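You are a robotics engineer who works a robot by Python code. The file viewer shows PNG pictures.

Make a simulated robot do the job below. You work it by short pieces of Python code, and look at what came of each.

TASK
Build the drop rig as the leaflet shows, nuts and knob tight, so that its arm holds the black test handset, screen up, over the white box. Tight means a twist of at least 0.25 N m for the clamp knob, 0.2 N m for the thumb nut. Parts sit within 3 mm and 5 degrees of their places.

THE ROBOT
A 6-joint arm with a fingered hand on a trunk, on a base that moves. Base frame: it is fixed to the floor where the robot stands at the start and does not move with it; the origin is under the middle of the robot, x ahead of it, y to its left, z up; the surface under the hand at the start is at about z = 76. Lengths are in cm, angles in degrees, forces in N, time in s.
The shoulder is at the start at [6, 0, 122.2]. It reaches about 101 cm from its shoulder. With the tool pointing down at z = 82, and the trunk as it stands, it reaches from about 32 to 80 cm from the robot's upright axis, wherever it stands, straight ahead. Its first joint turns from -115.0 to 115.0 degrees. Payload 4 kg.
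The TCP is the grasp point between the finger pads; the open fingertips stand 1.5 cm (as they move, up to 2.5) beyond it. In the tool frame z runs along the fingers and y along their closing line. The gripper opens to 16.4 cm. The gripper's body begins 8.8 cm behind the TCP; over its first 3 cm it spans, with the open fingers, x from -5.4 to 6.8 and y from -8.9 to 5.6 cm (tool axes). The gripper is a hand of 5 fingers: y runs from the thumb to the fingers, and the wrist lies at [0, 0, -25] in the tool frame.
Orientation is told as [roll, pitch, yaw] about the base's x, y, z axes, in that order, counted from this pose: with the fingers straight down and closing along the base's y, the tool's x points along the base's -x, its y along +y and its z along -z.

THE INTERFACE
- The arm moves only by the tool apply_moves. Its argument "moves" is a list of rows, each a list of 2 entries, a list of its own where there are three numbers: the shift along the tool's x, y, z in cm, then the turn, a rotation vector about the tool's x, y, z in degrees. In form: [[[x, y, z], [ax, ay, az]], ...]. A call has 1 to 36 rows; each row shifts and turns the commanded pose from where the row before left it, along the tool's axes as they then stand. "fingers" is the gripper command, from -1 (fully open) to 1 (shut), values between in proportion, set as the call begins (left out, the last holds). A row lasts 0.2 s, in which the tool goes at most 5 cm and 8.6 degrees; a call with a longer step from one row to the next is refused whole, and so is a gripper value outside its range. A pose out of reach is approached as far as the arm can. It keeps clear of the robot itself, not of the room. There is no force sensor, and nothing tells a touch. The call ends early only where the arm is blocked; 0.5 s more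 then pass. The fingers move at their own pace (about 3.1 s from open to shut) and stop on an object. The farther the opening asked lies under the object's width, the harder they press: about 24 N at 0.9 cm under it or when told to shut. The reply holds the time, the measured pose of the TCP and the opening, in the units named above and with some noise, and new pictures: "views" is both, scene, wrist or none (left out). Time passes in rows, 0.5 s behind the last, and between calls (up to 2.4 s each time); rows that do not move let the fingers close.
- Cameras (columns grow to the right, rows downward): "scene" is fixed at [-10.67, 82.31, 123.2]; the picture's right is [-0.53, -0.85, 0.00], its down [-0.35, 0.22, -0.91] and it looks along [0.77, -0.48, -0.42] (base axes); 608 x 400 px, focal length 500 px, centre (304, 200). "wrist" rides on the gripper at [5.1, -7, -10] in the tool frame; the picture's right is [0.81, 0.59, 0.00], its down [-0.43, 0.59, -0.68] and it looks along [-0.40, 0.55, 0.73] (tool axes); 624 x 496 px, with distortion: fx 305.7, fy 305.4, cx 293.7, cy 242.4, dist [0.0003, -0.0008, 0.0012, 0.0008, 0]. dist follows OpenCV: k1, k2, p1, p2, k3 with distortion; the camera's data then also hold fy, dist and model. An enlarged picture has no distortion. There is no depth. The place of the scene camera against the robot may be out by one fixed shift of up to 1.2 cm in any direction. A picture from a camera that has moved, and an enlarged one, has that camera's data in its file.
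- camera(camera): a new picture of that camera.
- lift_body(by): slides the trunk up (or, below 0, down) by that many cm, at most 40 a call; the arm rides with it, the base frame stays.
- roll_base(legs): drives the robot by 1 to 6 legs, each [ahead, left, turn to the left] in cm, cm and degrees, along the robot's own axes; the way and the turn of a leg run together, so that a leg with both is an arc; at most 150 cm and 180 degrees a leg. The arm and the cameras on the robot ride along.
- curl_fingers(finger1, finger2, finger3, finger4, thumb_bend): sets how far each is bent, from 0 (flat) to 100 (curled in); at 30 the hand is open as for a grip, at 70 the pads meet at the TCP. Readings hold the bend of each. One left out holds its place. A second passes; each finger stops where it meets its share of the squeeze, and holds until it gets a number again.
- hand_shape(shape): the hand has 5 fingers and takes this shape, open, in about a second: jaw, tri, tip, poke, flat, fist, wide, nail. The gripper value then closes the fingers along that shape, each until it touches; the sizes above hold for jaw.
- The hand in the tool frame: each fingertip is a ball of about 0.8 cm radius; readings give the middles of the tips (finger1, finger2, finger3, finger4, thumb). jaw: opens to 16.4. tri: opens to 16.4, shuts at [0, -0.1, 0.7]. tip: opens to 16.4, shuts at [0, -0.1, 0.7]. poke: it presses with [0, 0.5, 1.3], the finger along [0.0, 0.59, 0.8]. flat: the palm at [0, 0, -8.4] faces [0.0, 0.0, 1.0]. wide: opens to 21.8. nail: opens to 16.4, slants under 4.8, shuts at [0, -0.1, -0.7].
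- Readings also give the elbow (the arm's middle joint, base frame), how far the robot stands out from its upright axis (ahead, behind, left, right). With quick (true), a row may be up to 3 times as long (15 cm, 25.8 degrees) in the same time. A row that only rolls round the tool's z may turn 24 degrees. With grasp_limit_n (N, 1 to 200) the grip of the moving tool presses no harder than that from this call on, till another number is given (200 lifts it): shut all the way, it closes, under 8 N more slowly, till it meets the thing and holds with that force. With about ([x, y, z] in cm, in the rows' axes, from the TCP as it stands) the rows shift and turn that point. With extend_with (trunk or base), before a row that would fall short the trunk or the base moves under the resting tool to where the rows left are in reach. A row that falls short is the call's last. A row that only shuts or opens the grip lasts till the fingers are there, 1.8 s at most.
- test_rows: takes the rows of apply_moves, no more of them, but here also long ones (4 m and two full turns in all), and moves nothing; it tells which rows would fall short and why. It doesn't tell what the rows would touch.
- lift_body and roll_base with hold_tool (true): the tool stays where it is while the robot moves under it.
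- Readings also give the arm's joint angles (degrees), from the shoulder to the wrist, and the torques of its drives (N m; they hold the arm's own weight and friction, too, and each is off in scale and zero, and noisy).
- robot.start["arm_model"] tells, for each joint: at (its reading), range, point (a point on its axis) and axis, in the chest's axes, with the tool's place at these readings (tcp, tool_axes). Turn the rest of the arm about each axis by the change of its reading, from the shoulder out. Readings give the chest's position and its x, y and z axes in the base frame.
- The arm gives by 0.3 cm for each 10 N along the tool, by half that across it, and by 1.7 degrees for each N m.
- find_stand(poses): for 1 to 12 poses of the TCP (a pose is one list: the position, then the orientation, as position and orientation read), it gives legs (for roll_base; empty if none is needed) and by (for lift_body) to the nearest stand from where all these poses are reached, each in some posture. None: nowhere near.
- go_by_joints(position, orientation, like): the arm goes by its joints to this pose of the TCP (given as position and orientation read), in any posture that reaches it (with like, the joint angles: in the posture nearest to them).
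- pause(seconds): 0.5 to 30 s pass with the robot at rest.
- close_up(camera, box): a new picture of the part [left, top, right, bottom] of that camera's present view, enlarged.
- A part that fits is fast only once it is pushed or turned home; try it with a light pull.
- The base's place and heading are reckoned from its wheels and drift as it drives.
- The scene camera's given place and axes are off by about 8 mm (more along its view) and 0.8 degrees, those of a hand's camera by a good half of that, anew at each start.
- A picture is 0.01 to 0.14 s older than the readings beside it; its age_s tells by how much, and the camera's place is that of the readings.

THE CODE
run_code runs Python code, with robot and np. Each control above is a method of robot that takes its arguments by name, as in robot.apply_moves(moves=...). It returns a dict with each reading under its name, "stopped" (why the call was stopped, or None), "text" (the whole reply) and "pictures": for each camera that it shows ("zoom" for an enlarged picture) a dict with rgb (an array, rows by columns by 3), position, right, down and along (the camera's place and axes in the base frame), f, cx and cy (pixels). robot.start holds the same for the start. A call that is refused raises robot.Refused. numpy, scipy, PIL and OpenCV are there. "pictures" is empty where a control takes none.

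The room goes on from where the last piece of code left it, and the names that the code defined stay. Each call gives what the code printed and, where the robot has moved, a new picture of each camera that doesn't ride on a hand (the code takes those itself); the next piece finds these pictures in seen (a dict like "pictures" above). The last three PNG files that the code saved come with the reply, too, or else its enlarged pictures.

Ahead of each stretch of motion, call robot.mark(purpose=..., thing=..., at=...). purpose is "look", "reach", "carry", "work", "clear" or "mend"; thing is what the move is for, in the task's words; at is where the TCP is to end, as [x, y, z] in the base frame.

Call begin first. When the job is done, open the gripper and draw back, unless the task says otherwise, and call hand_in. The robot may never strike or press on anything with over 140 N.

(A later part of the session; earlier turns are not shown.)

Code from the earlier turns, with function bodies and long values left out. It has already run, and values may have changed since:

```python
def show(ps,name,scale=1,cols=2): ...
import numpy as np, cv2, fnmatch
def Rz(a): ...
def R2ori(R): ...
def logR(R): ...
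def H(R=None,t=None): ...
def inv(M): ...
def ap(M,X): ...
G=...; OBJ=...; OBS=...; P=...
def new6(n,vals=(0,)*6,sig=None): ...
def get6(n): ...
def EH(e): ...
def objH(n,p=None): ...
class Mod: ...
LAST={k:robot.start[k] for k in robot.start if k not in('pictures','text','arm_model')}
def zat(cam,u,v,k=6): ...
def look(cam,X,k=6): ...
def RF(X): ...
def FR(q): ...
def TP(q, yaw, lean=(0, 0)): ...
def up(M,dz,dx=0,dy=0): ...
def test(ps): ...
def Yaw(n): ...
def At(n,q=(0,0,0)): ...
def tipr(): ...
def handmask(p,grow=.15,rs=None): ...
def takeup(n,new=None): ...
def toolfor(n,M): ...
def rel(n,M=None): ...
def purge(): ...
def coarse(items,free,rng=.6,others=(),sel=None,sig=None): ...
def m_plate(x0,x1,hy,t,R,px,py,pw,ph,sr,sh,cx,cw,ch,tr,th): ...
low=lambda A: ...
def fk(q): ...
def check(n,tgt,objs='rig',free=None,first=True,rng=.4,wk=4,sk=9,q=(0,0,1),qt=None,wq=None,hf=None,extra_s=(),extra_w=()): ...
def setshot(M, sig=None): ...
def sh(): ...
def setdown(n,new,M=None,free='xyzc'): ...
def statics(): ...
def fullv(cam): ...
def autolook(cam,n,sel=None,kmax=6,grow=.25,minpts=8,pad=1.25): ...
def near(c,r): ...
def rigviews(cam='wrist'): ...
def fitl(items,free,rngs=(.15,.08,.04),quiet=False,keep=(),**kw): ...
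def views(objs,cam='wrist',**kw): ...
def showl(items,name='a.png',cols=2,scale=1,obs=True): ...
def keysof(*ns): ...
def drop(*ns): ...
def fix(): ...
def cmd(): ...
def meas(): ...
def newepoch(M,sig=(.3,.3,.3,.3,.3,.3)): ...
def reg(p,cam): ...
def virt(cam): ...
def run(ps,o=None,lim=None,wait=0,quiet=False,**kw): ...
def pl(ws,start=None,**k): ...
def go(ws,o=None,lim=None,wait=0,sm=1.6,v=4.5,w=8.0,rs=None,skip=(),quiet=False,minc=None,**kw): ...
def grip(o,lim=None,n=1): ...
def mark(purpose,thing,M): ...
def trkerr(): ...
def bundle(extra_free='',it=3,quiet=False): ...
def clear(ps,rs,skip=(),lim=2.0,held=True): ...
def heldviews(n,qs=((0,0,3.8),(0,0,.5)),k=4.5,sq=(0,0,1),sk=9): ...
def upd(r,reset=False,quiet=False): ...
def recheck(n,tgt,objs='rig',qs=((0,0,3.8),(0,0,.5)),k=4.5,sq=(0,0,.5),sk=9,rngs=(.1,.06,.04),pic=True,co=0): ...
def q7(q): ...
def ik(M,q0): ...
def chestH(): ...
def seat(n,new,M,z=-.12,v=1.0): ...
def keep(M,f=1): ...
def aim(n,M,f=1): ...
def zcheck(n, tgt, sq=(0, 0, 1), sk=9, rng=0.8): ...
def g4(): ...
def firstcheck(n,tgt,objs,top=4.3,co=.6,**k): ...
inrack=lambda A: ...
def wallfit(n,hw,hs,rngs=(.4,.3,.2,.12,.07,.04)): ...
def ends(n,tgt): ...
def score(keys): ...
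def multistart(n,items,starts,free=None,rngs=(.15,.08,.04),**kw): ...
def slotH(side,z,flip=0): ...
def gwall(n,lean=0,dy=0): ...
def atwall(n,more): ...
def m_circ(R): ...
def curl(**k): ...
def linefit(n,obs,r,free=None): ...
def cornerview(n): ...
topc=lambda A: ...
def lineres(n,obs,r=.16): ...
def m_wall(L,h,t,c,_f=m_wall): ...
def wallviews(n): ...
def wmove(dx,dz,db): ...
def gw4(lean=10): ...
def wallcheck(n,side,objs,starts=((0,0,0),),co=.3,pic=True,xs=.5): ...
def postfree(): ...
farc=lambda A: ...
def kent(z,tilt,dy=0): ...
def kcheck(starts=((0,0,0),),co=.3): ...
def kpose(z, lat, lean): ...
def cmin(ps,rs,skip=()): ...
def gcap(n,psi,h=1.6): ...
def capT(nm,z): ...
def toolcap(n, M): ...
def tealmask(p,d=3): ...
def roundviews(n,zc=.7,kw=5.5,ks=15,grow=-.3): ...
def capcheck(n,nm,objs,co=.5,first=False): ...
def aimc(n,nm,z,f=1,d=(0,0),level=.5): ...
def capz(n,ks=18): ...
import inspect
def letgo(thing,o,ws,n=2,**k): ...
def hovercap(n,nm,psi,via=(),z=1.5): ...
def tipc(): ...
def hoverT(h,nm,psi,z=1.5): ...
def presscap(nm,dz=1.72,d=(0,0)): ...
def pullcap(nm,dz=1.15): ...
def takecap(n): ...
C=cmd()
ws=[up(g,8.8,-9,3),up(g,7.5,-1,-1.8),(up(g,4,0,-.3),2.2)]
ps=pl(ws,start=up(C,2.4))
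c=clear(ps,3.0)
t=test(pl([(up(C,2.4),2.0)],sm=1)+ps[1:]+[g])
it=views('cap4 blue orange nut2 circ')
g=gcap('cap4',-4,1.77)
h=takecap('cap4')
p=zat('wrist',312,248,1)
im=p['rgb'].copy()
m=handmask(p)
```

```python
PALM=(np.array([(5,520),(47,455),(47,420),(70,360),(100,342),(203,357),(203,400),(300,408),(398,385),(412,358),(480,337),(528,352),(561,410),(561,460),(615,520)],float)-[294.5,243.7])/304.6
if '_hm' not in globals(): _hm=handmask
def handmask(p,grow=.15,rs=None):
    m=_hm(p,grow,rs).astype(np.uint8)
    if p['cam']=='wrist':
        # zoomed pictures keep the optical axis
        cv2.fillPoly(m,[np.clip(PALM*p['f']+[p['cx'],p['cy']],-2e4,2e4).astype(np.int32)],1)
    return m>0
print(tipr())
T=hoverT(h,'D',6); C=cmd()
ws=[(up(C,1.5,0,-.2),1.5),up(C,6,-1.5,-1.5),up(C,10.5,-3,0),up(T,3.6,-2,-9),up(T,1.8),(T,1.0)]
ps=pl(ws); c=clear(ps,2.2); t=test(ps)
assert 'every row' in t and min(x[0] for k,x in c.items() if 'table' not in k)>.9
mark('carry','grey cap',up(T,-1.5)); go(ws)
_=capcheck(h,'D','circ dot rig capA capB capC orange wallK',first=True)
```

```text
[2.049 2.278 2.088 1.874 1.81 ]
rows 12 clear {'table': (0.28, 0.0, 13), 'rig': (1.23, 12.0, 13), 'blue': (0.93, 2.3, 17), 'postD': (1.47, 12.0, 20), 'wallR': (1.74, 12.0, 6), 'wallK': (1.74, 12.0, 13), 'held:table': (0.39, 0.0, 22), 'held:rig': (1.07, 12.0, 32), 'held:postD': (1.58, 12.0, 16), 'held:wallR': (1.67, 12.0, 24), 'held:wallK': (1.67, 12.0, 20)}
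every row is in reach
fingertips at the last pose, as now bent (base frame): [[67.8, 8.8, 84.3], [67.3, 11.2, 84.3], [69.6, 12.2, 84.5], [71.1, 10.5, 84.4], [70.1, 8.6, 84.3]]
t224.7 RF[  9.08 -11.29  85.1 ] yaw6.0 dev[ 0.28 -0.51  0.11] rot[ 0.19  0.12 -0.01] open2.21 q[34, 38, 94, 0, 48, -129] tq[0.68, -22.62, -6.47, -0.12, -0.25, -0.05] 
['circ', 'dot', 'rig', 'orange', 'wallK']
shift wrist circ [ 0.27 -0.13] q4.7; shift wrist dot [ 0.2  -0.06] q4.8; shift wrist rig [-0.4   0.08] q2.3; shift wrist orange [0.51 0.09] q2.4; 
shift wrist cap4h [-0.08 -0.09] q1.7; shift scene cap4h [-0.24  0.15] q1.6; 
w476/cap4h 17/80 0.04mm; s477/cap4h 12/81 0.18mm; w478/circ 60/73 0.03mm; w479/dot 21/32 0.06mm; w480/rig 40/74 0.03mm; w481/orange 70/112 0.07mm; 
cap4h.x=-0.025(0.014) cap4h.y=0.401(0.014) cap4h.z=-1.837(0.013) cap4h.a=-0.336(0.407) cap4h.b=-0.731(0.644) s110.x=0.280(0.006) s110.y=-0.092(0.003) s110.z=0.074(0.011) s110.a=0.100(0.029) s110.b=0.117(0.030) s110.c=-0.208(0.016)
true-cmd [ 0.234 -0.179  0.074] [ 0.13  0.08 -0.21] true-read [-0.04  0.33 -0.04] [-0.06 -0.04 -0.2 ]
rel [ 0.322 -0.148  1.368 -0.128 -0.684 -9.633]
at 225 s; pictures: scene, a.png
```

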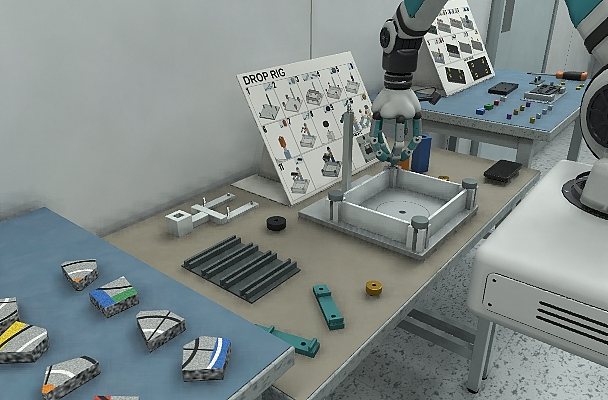

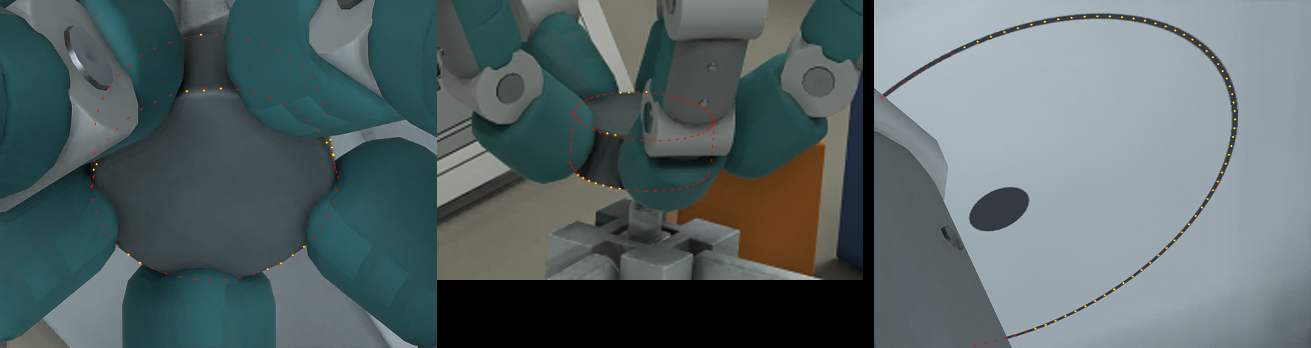

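```python
go([(aimc(h,'D',.88,.9,level=.3),.6)],sm=1)
_=capcheck(h,'D','circ dot rig capA capB capC orange wallK',co=.3)
```

```text
t225.3 RF[  8.79 -11.16  84.61] yaw6.0 dev[ 0.27 -0.55  0.01] rot[ 0.15 -0.19  0.01] open2.21 q[34, 38, 95, 0, 47, -129] tq[0.37, -22.61, -6.83, -0.19, -0.14, 0.0] 
['circ', 'dot', 'rig', 'orange', 'wallK']
shift wrist circ [0.02 0.18] q4.7; shift wrist dot [0.09 0.11] q4.8; shift wrist rig [0.02 0.04] q3.0; shift wrist orange [0.1  0.08] q3.1; 
w483/cap4h 19/80 0.08mm; s484/cap4h 10/81 0.23mm; w485/circ 60/69 0.07mm; w486/dot 19/32 0.04mm; w487/rig 40/72 0.21mm; w488/orange 100/111 0.09mm; 
cap4h.x=-0.008(0.015) cap4h.y=0.429(0.016) cap4h.z=-1.871(0.014) cap4h.a=-0.315(0.456) cap4h.b=-0.888(0.661) s111.x=0.297(0.007) s111.y=-0.172(0.003) s111.z=0.076(0.010) s111.a=0.081(0.028) s111.b=-0.179(0.032) s111.c=-0.224(0.017)
true-cmd [ 0.224 -0.26   0.076] [ 0.02 -0.2  -0.22] true-read [-0.05  0.29  0.06] [-0.13 -0.   -0.23]
rel [ 0.035 -0.072  0.847 -0.156 -0.899 -9.669]
at 225 s; pictures: scene, a.png
```

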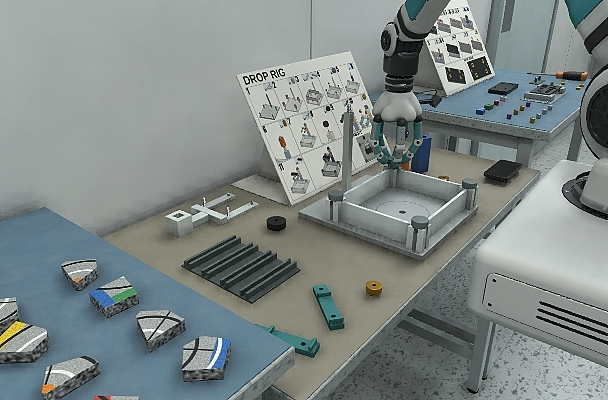

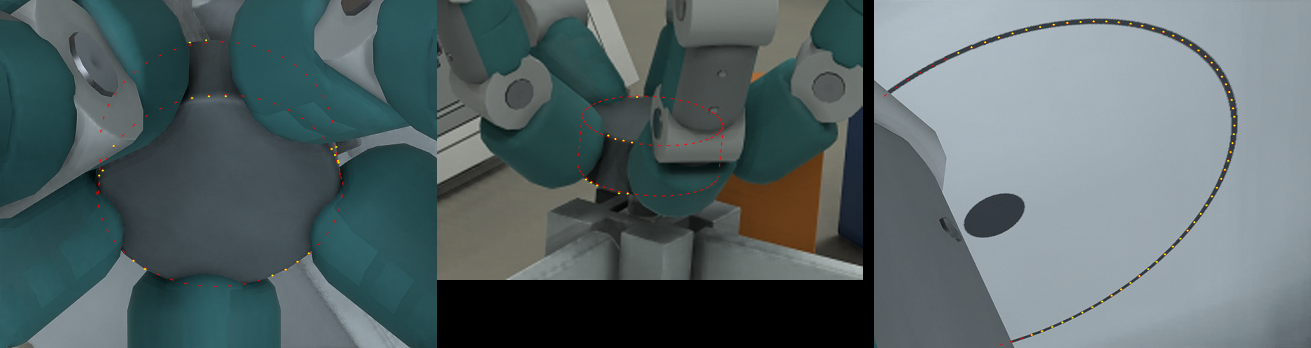

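```python
presscap('D',1.78,(-.02,.05)); print(LAST['fingertips'])
```

```text
t226.8 RF[  8.77 -11.11  82.83] yaw6.0 dev[ 0.28 -0.47  0.81] rot[ 0.05 -0.2  -0.09] open2.29 q[34, 39, 95, 0, 46, -129] tq[-0.65, -11.88, -0.44, 0.2, -0.4, 0.0] 
capD gap 0.014(0.015)
[[1.86, -0.58, 0.61], [1.28, 1.75, 0.6], [-1.14, 1.73, 0.61], [-1.62, -0.47, 0.58], [-0.03, -1.75, 0.59]]
at 227 s; pictures: scene, a.png
```

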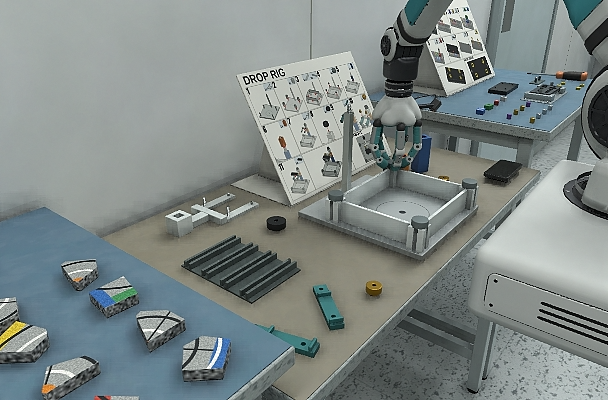

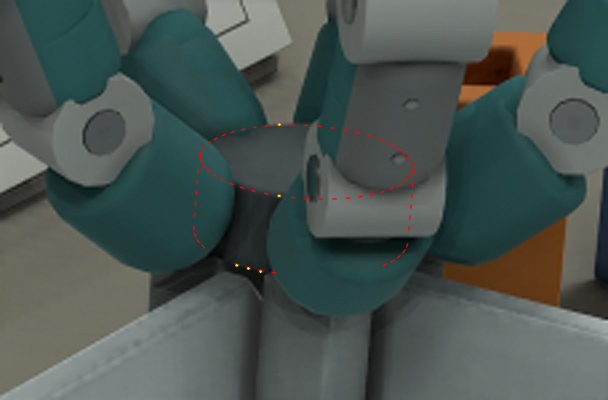

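```python
pullcap('D',1.15)
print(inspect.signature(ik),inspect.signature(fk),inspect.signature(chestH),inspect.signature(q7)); print({k:LAST[k] for k in LAST if k not in('fingertips',)})
print(robot.start['arm_model'])
CX=P['plate_cx']; ZP=RF(objH('rig')[:3,3])[2]; print(ZP)
for z in (106,107.5,109):
    test([cmd(),TP([CX-5,-8,z],0),TP([CX,0,z],0)])
```

```text
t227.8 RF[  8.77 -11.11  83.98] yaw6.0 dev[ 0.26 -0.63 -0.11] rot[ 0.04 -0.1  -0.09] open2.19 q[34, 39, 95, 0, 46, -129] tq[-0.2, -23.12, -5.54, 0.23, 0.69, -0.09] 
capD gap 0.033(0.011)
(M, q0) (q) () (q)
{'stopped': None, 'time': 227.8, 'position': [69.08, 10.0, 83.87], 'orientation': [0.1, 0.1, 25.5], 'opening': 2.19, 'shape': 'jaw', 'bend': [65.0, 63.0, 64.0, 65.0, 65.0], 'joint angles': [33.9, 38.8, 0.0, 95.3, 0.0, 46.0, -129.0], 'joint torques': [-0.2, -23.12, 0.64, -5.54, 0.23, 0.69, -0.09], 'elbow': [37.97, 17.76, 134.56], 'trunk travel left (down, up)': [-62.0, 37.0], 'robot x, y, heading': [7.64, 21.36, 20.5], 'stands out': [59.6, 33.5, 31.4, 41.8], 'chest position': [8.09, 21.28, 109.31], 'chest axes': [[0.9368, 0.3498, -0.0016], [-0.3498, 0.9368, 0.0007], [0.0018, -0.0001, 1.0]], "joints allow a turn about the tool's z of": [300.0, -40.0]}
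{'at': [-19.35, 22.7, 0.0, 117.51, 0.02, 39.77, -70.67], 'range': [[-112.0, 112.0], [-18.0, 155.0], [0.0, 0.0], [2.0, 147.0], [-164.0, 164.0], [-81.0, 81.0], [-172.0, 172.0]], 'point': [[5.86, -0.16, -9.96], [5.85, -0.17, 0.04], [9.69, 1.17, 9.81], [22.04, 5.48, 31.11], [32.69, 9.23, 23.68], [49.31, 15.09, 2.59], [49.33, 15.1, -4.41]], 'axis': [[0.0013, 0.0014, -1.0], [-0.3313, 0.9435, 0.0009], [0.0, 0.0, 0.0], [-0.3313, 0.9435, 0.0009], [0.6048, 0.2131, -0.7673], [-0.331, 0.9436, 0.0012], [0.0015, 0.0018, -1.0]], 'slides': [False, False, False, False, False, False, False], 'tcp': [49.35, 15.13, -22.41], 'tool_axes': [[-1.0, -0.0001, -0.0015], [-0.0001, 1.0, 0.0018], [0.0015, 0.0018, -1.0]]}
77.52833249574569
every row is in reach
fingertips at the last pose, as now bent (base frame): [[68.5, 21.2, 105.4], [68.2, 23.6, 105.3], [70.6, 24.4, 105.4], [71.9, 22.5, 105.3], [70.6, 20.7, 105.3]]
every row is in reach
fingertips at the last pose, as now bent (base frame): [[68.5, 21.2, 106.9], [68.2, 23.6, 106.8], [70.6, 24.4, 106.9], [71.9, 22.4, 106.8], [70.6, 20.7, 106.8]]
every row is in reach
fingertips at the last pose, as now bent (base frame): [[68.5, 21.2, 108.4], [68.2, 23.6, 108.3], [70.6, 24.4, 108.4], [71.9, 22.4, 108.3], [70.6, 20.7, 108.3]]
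at 228 s; pictures: scene, a.png
```

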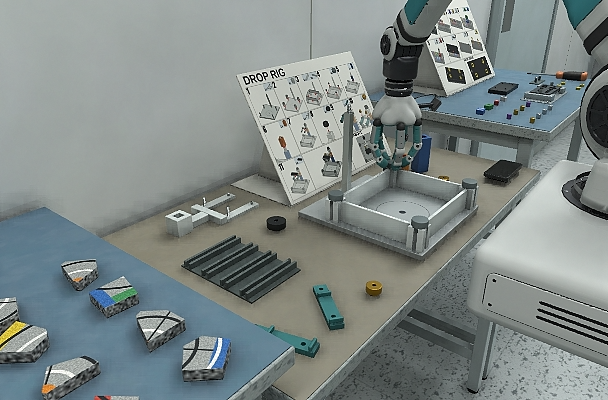

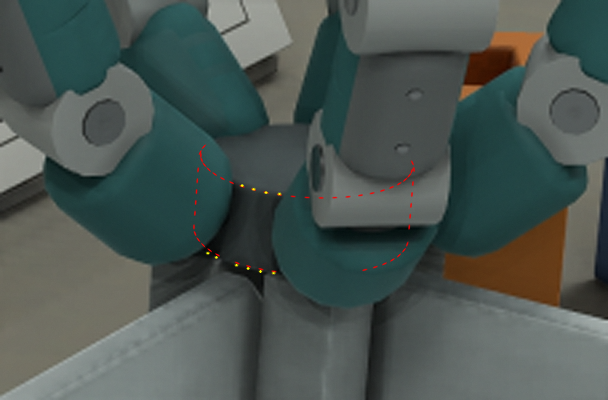

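```python
def qof(M,dz=0):
    r=ik(inv(EH(G['base']))@up(M,-dz),np.delete(np.array(LAST['joint angles']),2)); return r
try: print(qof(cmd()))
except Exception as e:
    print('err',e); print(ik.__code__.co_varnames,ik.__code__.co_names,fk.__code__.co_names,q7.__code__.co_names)
for nm,M in dict(bluetop=TP([CX,0,106.5],0),knob=TP([CX,0,98.5],0),arm=TP([31,31.7,79],-89),phone=TP([-8,-36,79],0),nut1=TP([-9.1,25.7,78],-90),rail2=TP([-5,43,78],-90),nutp=TP([4.4,3.6,96],0),ph=TP([0,0,96],0)).items():
    print(nm,[qof(M,dz) for dz in (0,8)])
```

```text
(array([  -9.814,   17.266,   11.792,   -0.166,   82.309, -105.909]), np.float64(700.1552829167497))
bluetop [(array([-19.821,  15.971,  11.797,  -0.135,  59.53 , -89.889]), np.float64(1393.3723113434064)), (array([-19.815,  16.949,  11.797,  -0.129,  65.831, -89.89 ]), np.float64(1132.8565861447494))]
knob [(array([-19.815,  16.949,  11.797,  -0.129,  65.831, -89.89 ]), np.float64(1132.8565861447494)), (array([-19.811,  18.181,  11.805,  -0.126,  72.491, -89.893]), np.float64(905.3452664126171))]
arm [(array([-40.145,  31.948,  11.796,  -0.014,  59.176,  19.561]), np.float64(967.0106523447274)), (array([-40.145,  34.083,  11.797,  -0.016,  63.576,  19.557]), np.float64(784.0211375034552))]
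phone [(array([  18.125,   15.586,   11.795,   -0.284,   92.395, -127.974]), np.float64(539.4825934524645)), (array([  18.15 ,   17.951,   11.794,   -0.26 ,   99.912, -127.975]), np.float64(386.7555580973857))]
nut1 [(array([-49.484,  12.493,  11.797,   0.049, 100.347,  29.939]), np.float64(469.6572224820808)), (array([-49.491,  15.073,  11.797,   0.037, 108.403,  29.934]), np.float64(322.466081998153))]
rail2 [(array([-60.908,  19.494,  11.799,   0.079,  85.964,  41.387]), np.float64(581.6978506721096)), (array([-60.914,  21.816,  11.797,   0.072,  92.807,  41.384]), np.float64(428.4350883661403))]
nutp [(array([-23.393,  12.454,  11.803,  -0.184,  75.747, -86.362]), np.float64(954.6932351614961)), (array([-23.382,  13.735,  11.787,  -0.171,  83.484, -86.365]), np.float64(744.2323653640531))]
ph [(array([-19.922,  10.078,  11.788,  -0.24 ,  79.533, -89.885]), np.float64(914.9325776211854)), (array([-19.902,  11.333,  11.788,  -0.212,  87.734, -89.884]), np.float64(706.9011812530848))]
at 228 s; pictures: none, as the robot has not moved
```

```python
def qof(M,dz=0):
    q,e=ik(inv(EH(G['base']))@up(M,-dz),np.array(LAST['joint angles'])); return np.round(q).astype(int).tolist(),round(float(e),2)
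print(qof(cmd()))
for nm,M in dict(bluetop=TP([CX,0,106.5],0),knob=TP([CX,0,98.5],0),arm=TP([31,31.7,79],-89),phone=TP([-8,-36,79],0),nut1=TP([-9.1,25.7,78],-90),rail2=TP([-5,43,78],-90),nutp=TP([4.4,3.6,96],0),ph=TP([0,0,96],0)).items():
    print(nm,[qof(M,dz) for dz in (0,8)])
```

```text
Traceback (most recent call last):
  File "code138", line 2, in qof
    q,e=ik(inv(EH(G['base']))@up(M,-dz),np.array(LAST['joint angles'])); return np.round(q).astype(int).tolist(),round(float(e),2)
        ~~^^^^^^^^^^^^^^^^^^^^^^^^^^^^^^^^^^^^^^^^^^^^^^^^^^^^^^^^^^^^^
  File "code42", line 8, in ik
    r=least_squares(f,q0); return r.x,r.cost
  File "code42", line 7, in f
    T=fk(q7(q)); return np.r_[T[:3,3]-M[:3,3],logR(T[:3,:3]@M[:3,:3].T)*.4]
         ~~^^^
  File "code42", line 4, in q7
    def q7(q): o=np.zeros(7); o[JI]=q; return o
                              ~^^^^
ValueError: shape mismatch: value array of shape (7,) could not be broadcast to indexing result of shape (6,)
at 228 s; pictures: none, as the robot has not moved
```

```python
def qof(M,dz=0):
    q,e=ik(inv(chestH())@inv(EH(G['base']))@up(M,-dz),np.delete(np.array(LAST['joint angles']),2)); return np.round(q).astype(int).tolist(),round(float(e),2)
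print(qof(cmd()))
for nm,M in dict(bluetop=TP([CX,0,106.5],0),knob=TP([CX,0,98.5],0),arm=TP([31,31.7,79],-89),phone=TP([-8,-36,79],0),nut1=TP([-9.1,25.7,78],-90),rail2=TP([-5,43,78],-90),nutp=TP([4.4,3.6,96],0),ph=TP([0,0,96],0)).items():
    print(nm,[qof(M,dz) for dz in (0,8)])
```

```text
([33, 38, 96, 0, 46, -129], 0.0)
bluetop [([21, 21, 88, 0, 71, -110], 0.0), ([21, 25, 93, 0, 61, -110], 0.0)]
knob [([21, 25, 93, 0, 61, -110], 0.0), ([21, 31, 97, 0, 52, -110], 0.0)]
arm [([-9, 65, 55, 0, 60, 9], 0.0), ([-9, 74, 50, 0, 56, 9], 0.0)]
phone [([62, 52, 79, 0, 49, -151], 0.0), ([62, 61, 76, 0, 43, -151], 0.0)]
nut1 [([-11, 20, 145, 0, 15, 12], 0.0), ([-11, 37, 140, -1, 3, 13], 0.0)]
rail2 [([-34, 29, 126, 0, 25, 35], 0.0), ([-34, 42, 123, 0, 16, 35], 0.0)]
nutp [([21, 13, 115, 0, 52, -110], 0.0), ([21, 21, 118, 0, 41, -110], 0.0)]
ph [([27, 9, 120, 0, 51, -117], 0.0), ([27, 18, 123, 0, 40, -116], 0.0)]
at 228 s; pictures: none, as the robot has not moved
```

```python
OBJ['cap4h']['ghost']=True; OBJ['capD'].pop('ghost',None)
def gsl(n,psi,dz=.05): return TP([*At(n)[:2],P['table.z']+P[n+'_h']+dz],psi)
C=cmd(); g=gsl('blue',Yaw('blue'))
ws=[up(g,4.4,-.6,8),up(g,4.0),(up(g,2.4),1.5)]; ps=pl(ws,start=up(C,2.6)); c=clear(ps,3.9); t=test(pl([(up(C,2.6),2.0)],sm=1)+ps[1:]+[g])
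assert 'every row' in t and min(x[0] for x in c.values())>.7
letgo('grey cap',6.0,[(up(C,2.6),2.0)],sm=1)
mark('reach','blue sleeve',g); go(ws)
it=views('blue orange nut2 circ dot capC capD rig'); print([n for p,n in it])
coarse(it,sh()+':xyz',.5,others=statics()); fitl(it,sh()+' blue:xyc orange:xyc',keep=keysof('blue','orange')); trkerr(); print(At('blue'),Yaw('blue'))
z,im=capz('capD'); showl(it[:6],cols=3,scale=.6); purge()
```

```text
rows 10 clear {'blue': (1.55, 10.0, 20)}
every row is in reach
fingertips at the last pose, as now bent (base frame): [[73.3, -4.6, 84.2], [74.3, -2.4, 84.1], [76.8, -2.9, 84.2], [76.9, -5.2, 84.1], [74.9, -6.1, 84.1]]
t230.3 RF[  8.77 -11.11  86.58] yaw6.0 dev[ 0.2  -0.49 -0.26] rot[-0.06 -0.11 -0.09] open5.92 q[34, 36, 96, 0, 48, -129] tq[0.82, -21.53, -6.57, -0.19, 0.05, -0.07] 
t232.8 RF[  9.79 -26.91  87.27] yaw-30.5 dev[ 0.17 -0.33 -0.04] rot[-0.01 -0.22  0.23] open5.92 q[45, 51, 68, 0, 61, -104] tq[0.21, -27.06, -7.51, -0.24, -0.21, 0.0] 
['blue', 'orange', 'nut2', 'circ', 'capD', 'rig']
shift wrist blue [-0.37  0.14] q2.8; shift wrist orange [-0.33  0.38] q2.1; shift wrist nut2 [-0.5   0.12] q2.4; shift wrist circ [-0.51 -0.24] q1.8; shift wrist capD [-0.5   0.39] q0.9; shift wrist rig [-0.5  0.5] q1.0; 
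w492/blue 118/158 0.15mm; w493/orange 3/123 0.05mm; w494/nut2 53/60 0.11mm; w495/circ 27/27 0.10mm; w496/capD 30/76 0.17mm; w497/rig 66/85 0.22mm; 
s115.x=-0.131(0.006) s115.y=0.108(0.005) s115.z=-0.028(0.010) s115.a=0.049(0.017) s115.b=-0.072(0.027) s115.c=0.019(0.011) blue.x=75.003(0.002) blue.y=-4.134(0.004) blue.c=-10.899(0.078) orange.x=73.374(0.002) orange.y=3.647(0.002) orange.c=53.407(0.073)
true-cmd [-0.088  0.145 -0.028] [ 0.02 -0.08  0.02] true-read [-0.26  0.48  0.01] [ 0.04  0.14 -0.21]
[  9.793 -26.904  75.918] -30.38904383132997
capD gap 0.025(0.004)
at 233 s; pictures: scene, a.png
```

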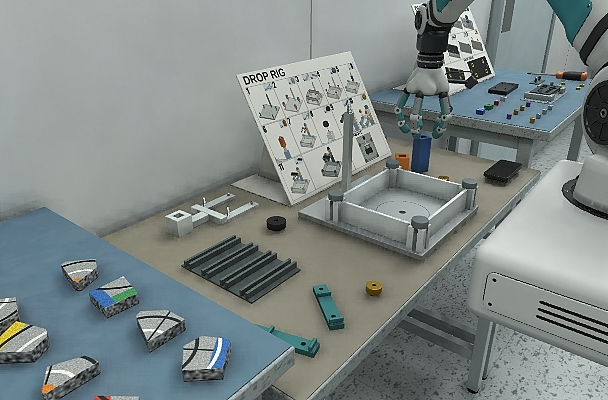

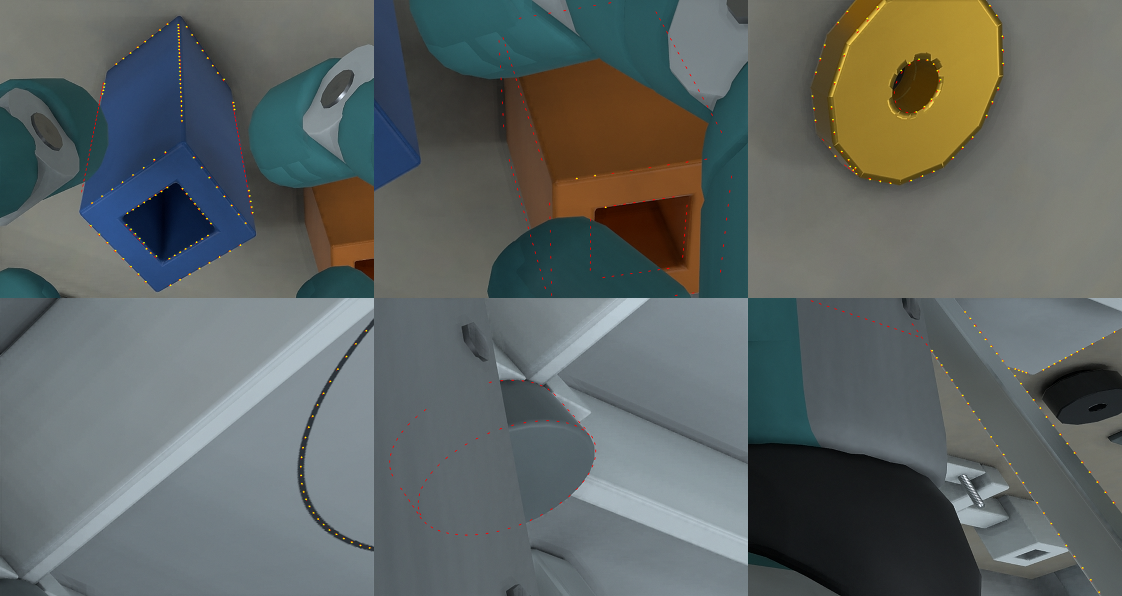

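```python
g=gsl('blue',Yaw('blue'))
go([(keep(g,.75),1.4)],sm=1); grip(0,lim=14,n=4)
print(tipr(),tipc())
h=takeup('blue'); print(get6(h).round(2))
def heldv(n,grow=-.1):
    out=[]
    for cam in ('wrist','scene'):
        p=autolook(cam,n,kmax=6 if cam=='wrist' else 12,grow=grow)
        if p is not None: tealmask(p); out.append((p,n))
    return out
hv=heldv(h); v=get6(h); new6(h,v,sig=(.3,.3,.1,2,2,3))
fitl(hv,h+':xyzabc',rngs=(.2,.12,.07,.04),thr=.8); showl(hv,cols=2,scale=1); drop(h)
```

```text
t233.8 RF[  9.86 -27.01  84.89] yaw-30.4 dev[ 0.08 -0.53 -0.19] rot[ 0.   -0.29  0.09] open5.92 q[45, 54, 67, 0, 59, -104] tq[0.44, -27.46, -7.35, -0.21, -0.17, 0.02] 
t235.8 RF[  9.86 -27.01  84.89] yaw-30.4 dev[ 0.07 -0.52 -0.19] rot[-0.08 -0.24  0.09] open2.90 q[45, 54, 67, 0, 59, -104] tq[0.51, -27.15, -7.86, -0.14, -0.02, -0.07] 
[2.291 2.261 2.178 2.252 2.4  ] (array([ 0.035, -0.084]), np.float64(2.2788861443051998))
[ 0.03 -0.02 -8.95 -0.02  0.02 -0.  ]
w499/blueh 76/157 0.10mm; s500/blueh 96/158 0.18mm; 
blueh.x=-0.125(0.010) blueh.y=0.049(0.009) blueh.z=-8.790(0.008) blueh.a=1.334(0.080) blueh.b=0.431(0.084) blueh.c=-1.126(0.159)
at 236 s; pictures: scene, a.png
```

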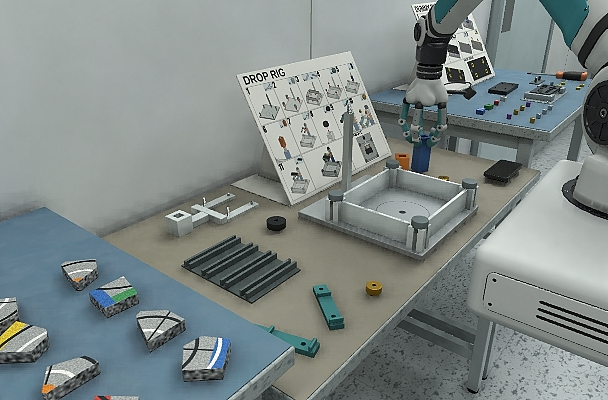

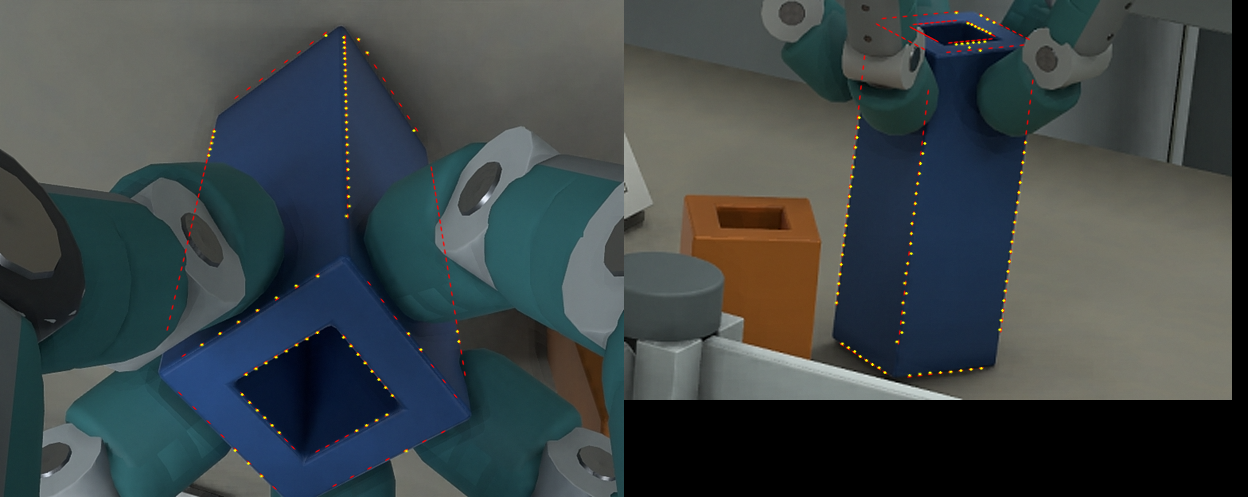

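```python
def colT(z,yaw=0): return objH('rig')@H(Rz(yaw),[CX,0,z])
CH=P['plate_ch']; CT=CH+P['plate_th']
def m_col(w,h,tr,th):
    m=Mod(); m.box(-w/2,w/2,-w/2,w/2,0,h,n=4,nv=60,r=.15,wb=0,crease=False); m.cyl(0,0,tr,h-.1,h+th,n=12,nv=0,r=.12,wb=0,wv=0,crease=False); return m
C=cmd(); T=toolfor(h,colT(CT+1.0)); print(RF(T[:3,3]))
ws=[(up(C,1.5),1.5),TP([10.5,-24,95],-26),up(T,.5,-1.5,-11),up(T,1.2,0,-1.5),(T,1.0)]
ps=pl(ws); c=clear(ps,2.3); t=test(ps)
assert 'every row' in t and min(x[0] for k,x in c.items() if 'table' not in k)>.9
mark('carry','blue sleeve',toolfor(h,colT(3.2))); go(ws)
hv=heldv(h); it=views('circ dot capA capB capC capD knob'); cw=look('wrist',ap(colT(CT-3),[0,0,0]),3); cw['mask']=handmask(cw); it=[(cw,'rig')]+it; print([n for p,n in it])
coarse(it[1:],sh()+':xyz',.6,others=statics()); fitl(it,sh()); trkerr()
showl(hv+it[:4],cols=3,scale=.7)
```

```text
[ 13.952   0.157 107.272]
rows 13 clear {'held:table': (0.14, 0.0, 5), 'held:rig': (1.1, 13.0, 76)}
every row is in reach
fingertips at the last pose, as now bent (base frame): [[68.2, 21.1, 106.6], [68.2, 23.9, 106.5], [70.5, 24.6, 106.6], [72.2, 22.6, 106.6], [70.9, 20.3, 106.6]]
t239.5 RF[ 13.95   0.16 107.27] yaw1.1 dev[ 0.33 -0.46 -0.09] rot[ 0.24 -0.26 -0.04] open2.90 q[21, 21, 87, -1, 71, -111] tq[0.75, -20.06, -8.2, -0.15, -0.16, -0.1] 
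['rig', 'circ', 'capA', 'capB']
shift wrist circ [0.6 0. ] q4.7; shift wrist capA [0.45 0.17] q2.3; shift wrist capB [-0.28 -0.17] q1.5; 
w506/rig 14/112 0.40mm; w503/circ 29/45 0.11mm; w504/capA 15/81 0.30mm; w505/capB 28/81 0.30mm; 
s118.x=0.521(0.072) s118.y=-0.126(0.089) s118.z=0.621(0.067) s118.a=-0.205(0.150) s118.b=0.108(0.151) s118.c=0.050(0.062)
true-cmd [ 0.452 -0.29   0.621] [-0.16  0.17  0.05] true-read [0.12 0.17 0.71] [-0.4   0.43  0.09]
at 240 s; pictures: scene, a.png
```

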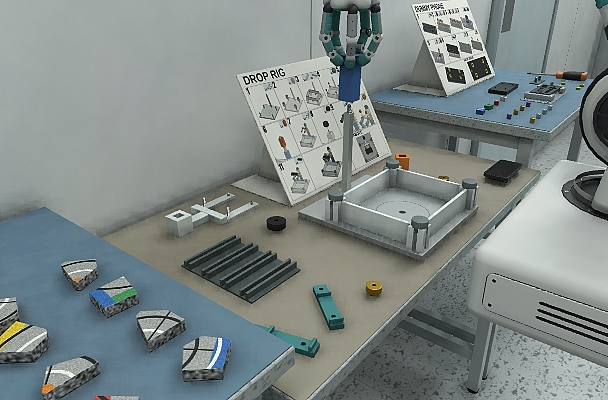

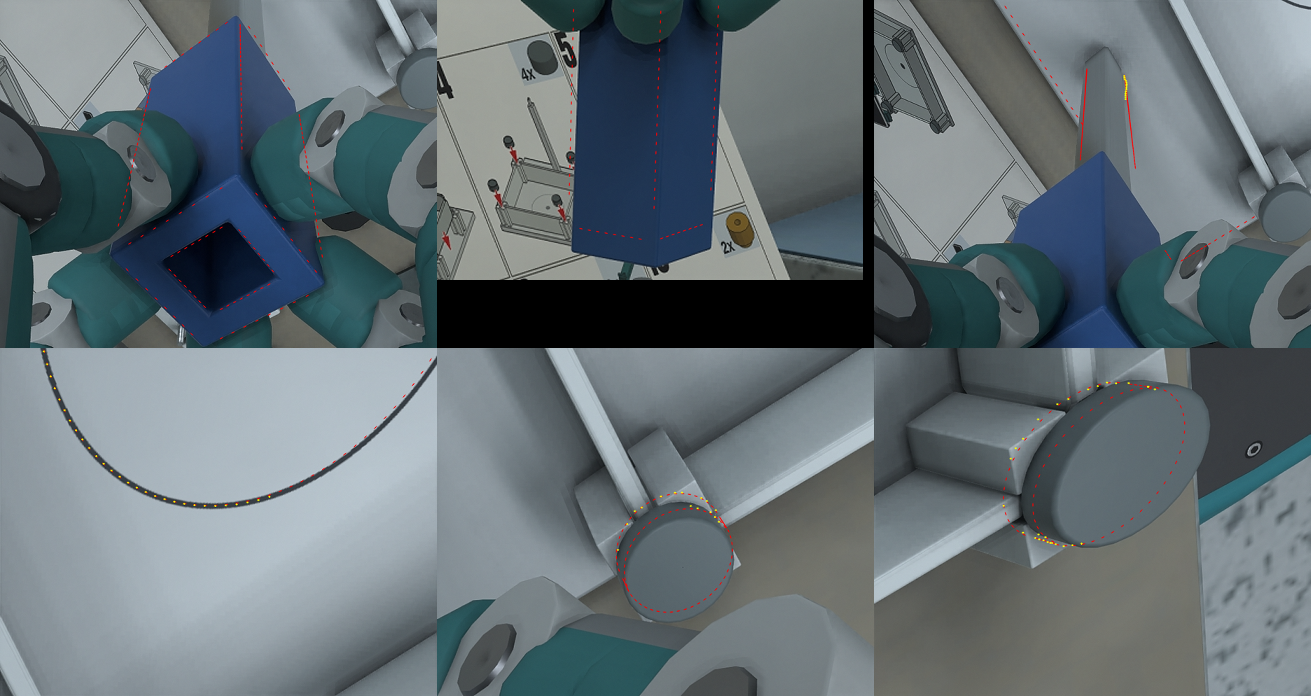

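```python
def shotinit(off=(-.08,.35,0),sig=(.2,.2,.12,.2,.2,.2),f=.6):
    M=up(meas(),off[2],off[0],off[1]); C=cmd(); E=EH(G['epoch'])[:3,:3]
    d=f*E.T@(M[:3,3]-C[:3,3]); w=f*E.T@logR(M[:3,:3]@C[:3,:3].T); new6(sh(),[*d,*w],sig=sig)
for p,n in it: OBS.pop((p['id'],n),None)
shotinit(); trkerr()
hs=[(look('scene',ap(objH(h,virt('scene')),[0,0,3.3]),5.5),h)]; hs[0][0]['mask']=handmask(hs[0][0],0); tealmask(hs[0][0])
hw=hv[:1]
showl(hw+hs+it[:4],cols=3,scale=.7,obs=False)
```

```text
true-cmd [ 0.151 -0.064 -0.055] [ 0.14 -0.16 -0.02] true-read [-0.18  0.39  0.04] [-0.1   0.11  0.02]
at 240 s; pictures: a.png
```

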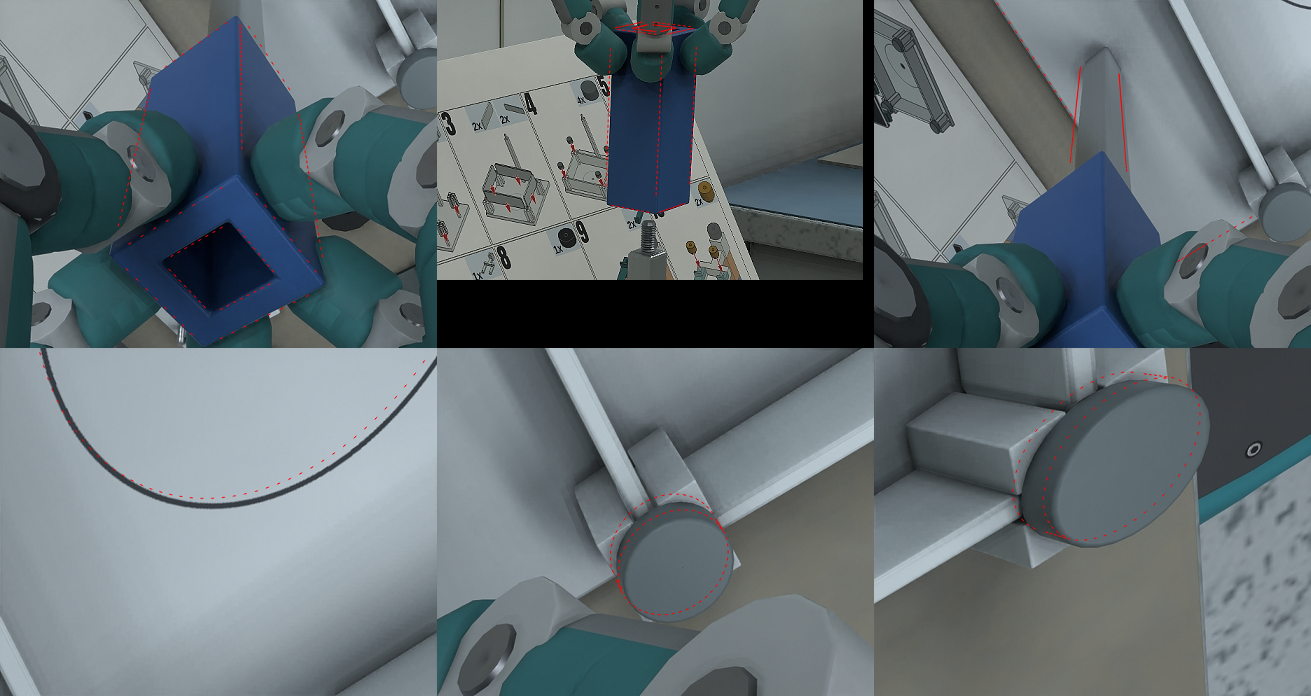

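```python
coarse(it[1:2],sh()+':xyabc',.4,others=statics())
v=get6(h); new6(h,v,sig=(.3,.3,.1,2,2,3))
cs=look('scene',colT(CH-2)[:3,3],6); cs['mask']=handmask(cs)
fitl(hw,h,rngs=(.15,.08),thr=.8,quiet=True)
fitl(hw+hs+it,h+' '+sh(),rngs=(.15,.1,.06,.04),thr=.8); trkerr(); print('rel',rel(h,colT(0)))
fitl([(cs,'rig')],'',rngs=(.1,),thr=.8) if 0 else None
showl(hw+hs+it[:4]+[(cs,'rig')],cols=4,scale=.6)
```

```text
shift wrist circ [0.18 0.39] q4.8; 
w501/blueh 83/158 0.09mm; s507/blueh 77/158 0.20mm; w506/rig 91/110 0.18mm; w503/circ 43/43 0.04mm; w504/capA 30/81 0.13mm; w505/capB 81/81 0.12mm; 
blueh.x=-0.063(0.015) blueh.y=0.050(0.016) blueh.z=-8.744(0.026) blueh.a=1.758(0.105) blueh.b=0.082(0.095) blueh.c=-0.989(0.175) s118.x=0.267(0.015) s118.y=-0.207(0.020) s118.z=-0.263(0.020) s118.a=0.192(0.039) s118.b=-0.101(0.037) s118.c=-0.107(0.020)
true-cmd [ 0.183 -0.284 -0.262] [ 0.15 -0.16 -0.11] true-read [-0.15  0.17 -0.17] [-0.09  0.11 -0.07]
rel [ 0.269 -0.258 20.739  0.577 -0.5    0.036]
at 240 s; pictures: a.png
```

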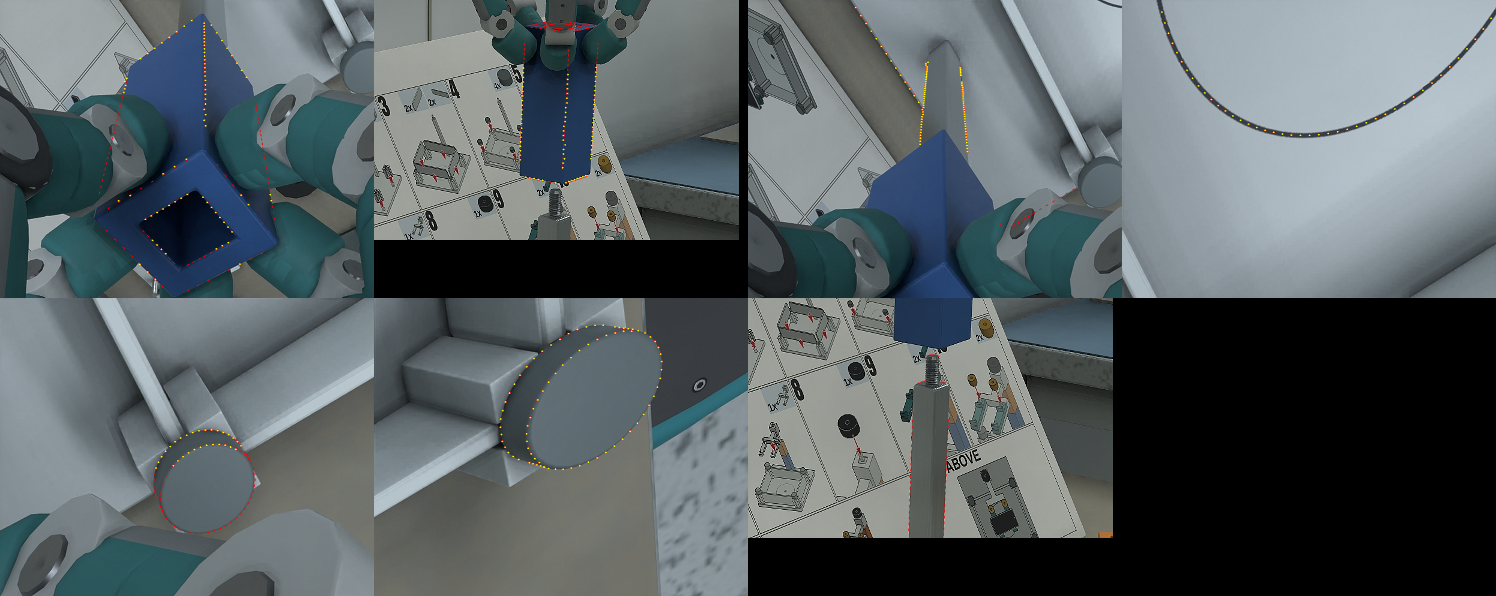

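```python
def colcheck(h,objs='circ dot capA capB capC capD knob',zc=3.3,ks=5.5,co=.3,first=False,rel0=None):
    drop(h); hw=heldv(h)[:1]; s=look('scene',ap(objH(h,virt('scene')),[0,0,zc]),ks); s['mask']=handmask(s,0); tealmask(s); hs=[(s,h)]
    it=views(objs); cw=look('wrist',colT(CT-5)[:3,3],3); cw['mask']=handmask(cw); it=it+[(cw,'rig')]; print([n for p,n in it])
    if first: shotinit()
    coarse([x for x in it if x[1] in('circ','dot')],sh()+':xyabc',co,others=statics())
    v=get6(h); new6(h,v,sig=(.3,.3,.1,2,2,3))
    if first: coarse(hw,h+':xy',.4)
    fitl(hw,h,rngs=(.15,.08),thr=.8,quiet=True)
    fitl(hw+hs+it,h+' '+sh(),rngs=(.15,.1,.06,.04),thr=.8); trkerr(); print('rel',rel(h,colT(0) if rel0 is None else rel0))
    showl((hw+hs+it[::-1])[:4],cols=4,scale=.6); drop(h); purge(); return hw,hs,it
for p,n in it: OBS.pop((p['id'],n),None)
go([(aim(h,colT(CT+.15),.85),.5),(aim(h,colT(CH+.4),.85),.8)],sm=1)
_=colcheck(h)
```

```text
t240.8 RF[ 13.79   0.46 105.31] yaw1.1 dev[ 0.2  -0.3   0.04] rot[ 0.38 -0.15  0.01] open2.90 q[21, 21, 89, -2, 69, -110] tq[0.76, -19.88, -8.35, -0.24, -0.21, -0.05] 
['circ', 'capB', 'rig']
shift wrist circ [-0.25  0.04] q4.7; 
w509/blueh 83/158 0.07mm; s511/blueh 72/158 0.16mm; w512/circ 46/46 0.02mm; w513/capB 79/81 0.11mm; w514/rig 86/101 0.20mm; 
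blueh.x=-0.037(0.015) blueh.y=0.032(0.016) blueh.z=-8.787(0.026) blueh.a=1.537(0.105) blueh.b=0.025(0.094) blueh.c=-1.057(0.166) s119.x=0.184(0.016) s119.y=-0.278(0.020) s119.z=-0.176(0.021) s119.a=0.476(0.041) s119.b=0.014(0.042) s119.c=-0.068(0.020)
true-cmd [ 0.081 -0.324 -0.175] [ 0.45 -0.14 -0.07] true-read [-0.12 -0.02 -0.21] [ 0.07  0.   -0.08]
rel [-0.046 -0.05  18.824  0.109 -0.07  -0.045]
at 241 s; pictures: scene, a.png
```

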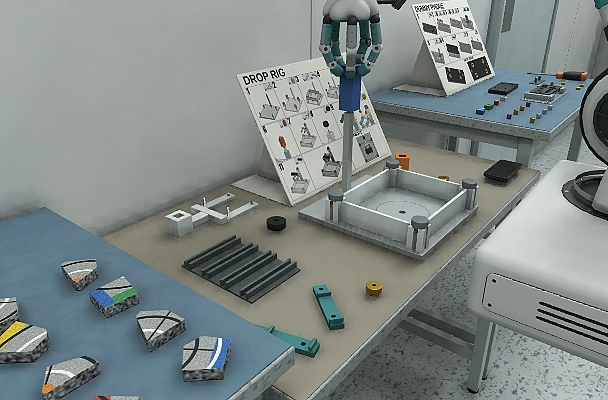

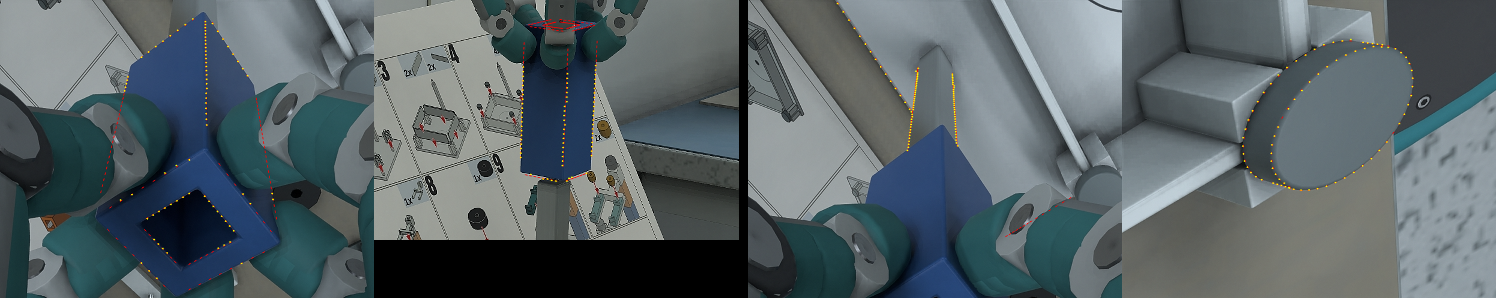

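```python
go([(up(cmd(),-.6,.04,.04),.3),(up(cmd(),-1.5,.04,.04),.5)],sm=1)
_=colcheck(h)
```

```text
t242.1 RF[ 13.83   0.5  103.81] yaw1.1 dev[-0.03 -0.39  0.16] rot[ 0.39 -0.25  0.01] open2.90 q[20, 22, 90, -2, 67, -110] tq[0.68, -20.62, -7.86, -0.22, -0.03, -0.1] 
['circ', 'capB', 'rig']
shift wrist circ [-0.13  0.11] q4.7; 
w515/blueh 84/158 0.06mm; s517/blueh 69/158 0.15mm; w518/circ 47/47 0.03mm; w519/capB 77/81 0.11mm; w520/rig 75/93 0.23mm; 
blueh.x=0.037(0.015) blueh.y=-0.022(0.016) blueh.z=-8.803(0.029) blueh.a=1.131(0.107) blueh.b=-0.468(0.094) blueh.c=-1.418(0.171) s120.x=0.113(0.017) s120.y=-0.307(0.021) s120.z=-0.114(0.022) s120.a=0.536(0.047) s120.b=0.027(0.046) s120.c=-0.053(0.021)
true-cmd [ 0.005 -0.327 -0.113] [ 0.52 -0.15 -0.05] true-read [ 0.04  0.06 -0.27] [ 0.13  0.1  -0.06]
rel [-0.007 -0.058 17.372 -0.228 -0.577 -0.385]
at 242 s; pictures: scene, a.png
```

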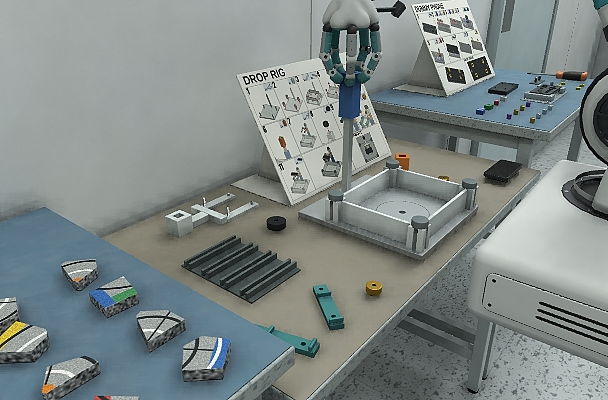

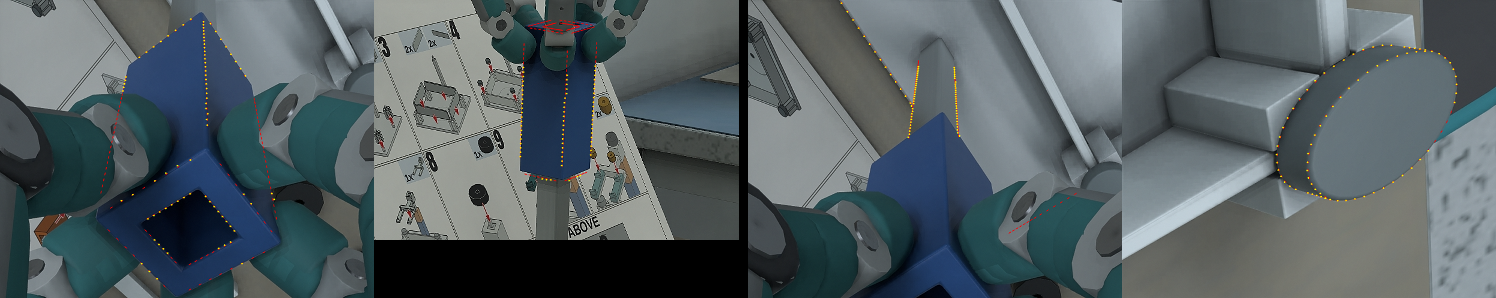

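```python
C=cmd(); zt=ZP+CT-8.4+.6; print(zt)
T=TP([*(RF(C[:3,3])[:2]+[.1,0]),zt],R2ori(C[:3,:3])[2]-P['rig.c']); T[:3,:3]=C[:3,:3]
clear([C,T],3.9,skip=('rig',),held=False)
go([(up(C,-2,.08,0),1.2),(up(T,2),2.2),(T,1.2)],sm=1)
a=look('scene',FR([CX,0,92]),4); b=zat('wrist',312,248,1); show([a['rgb'],b['rgb']],'a.png',1,2)
```

```text
89.68313852631883
rows 1 clear {}
t244.3 RF[13.93  0.5  89.68] yaw1.1 dev[ 0.12 -0.44 -0.16] rot[ 0.38 -0.15  0.01] open2.93 q[20, 32, 97, -2, 50, -110] tq[0.94, -22.19, -7.18, -0.17, -0.25, -0.11]
at 244 s; pictures: scene, a.png
```

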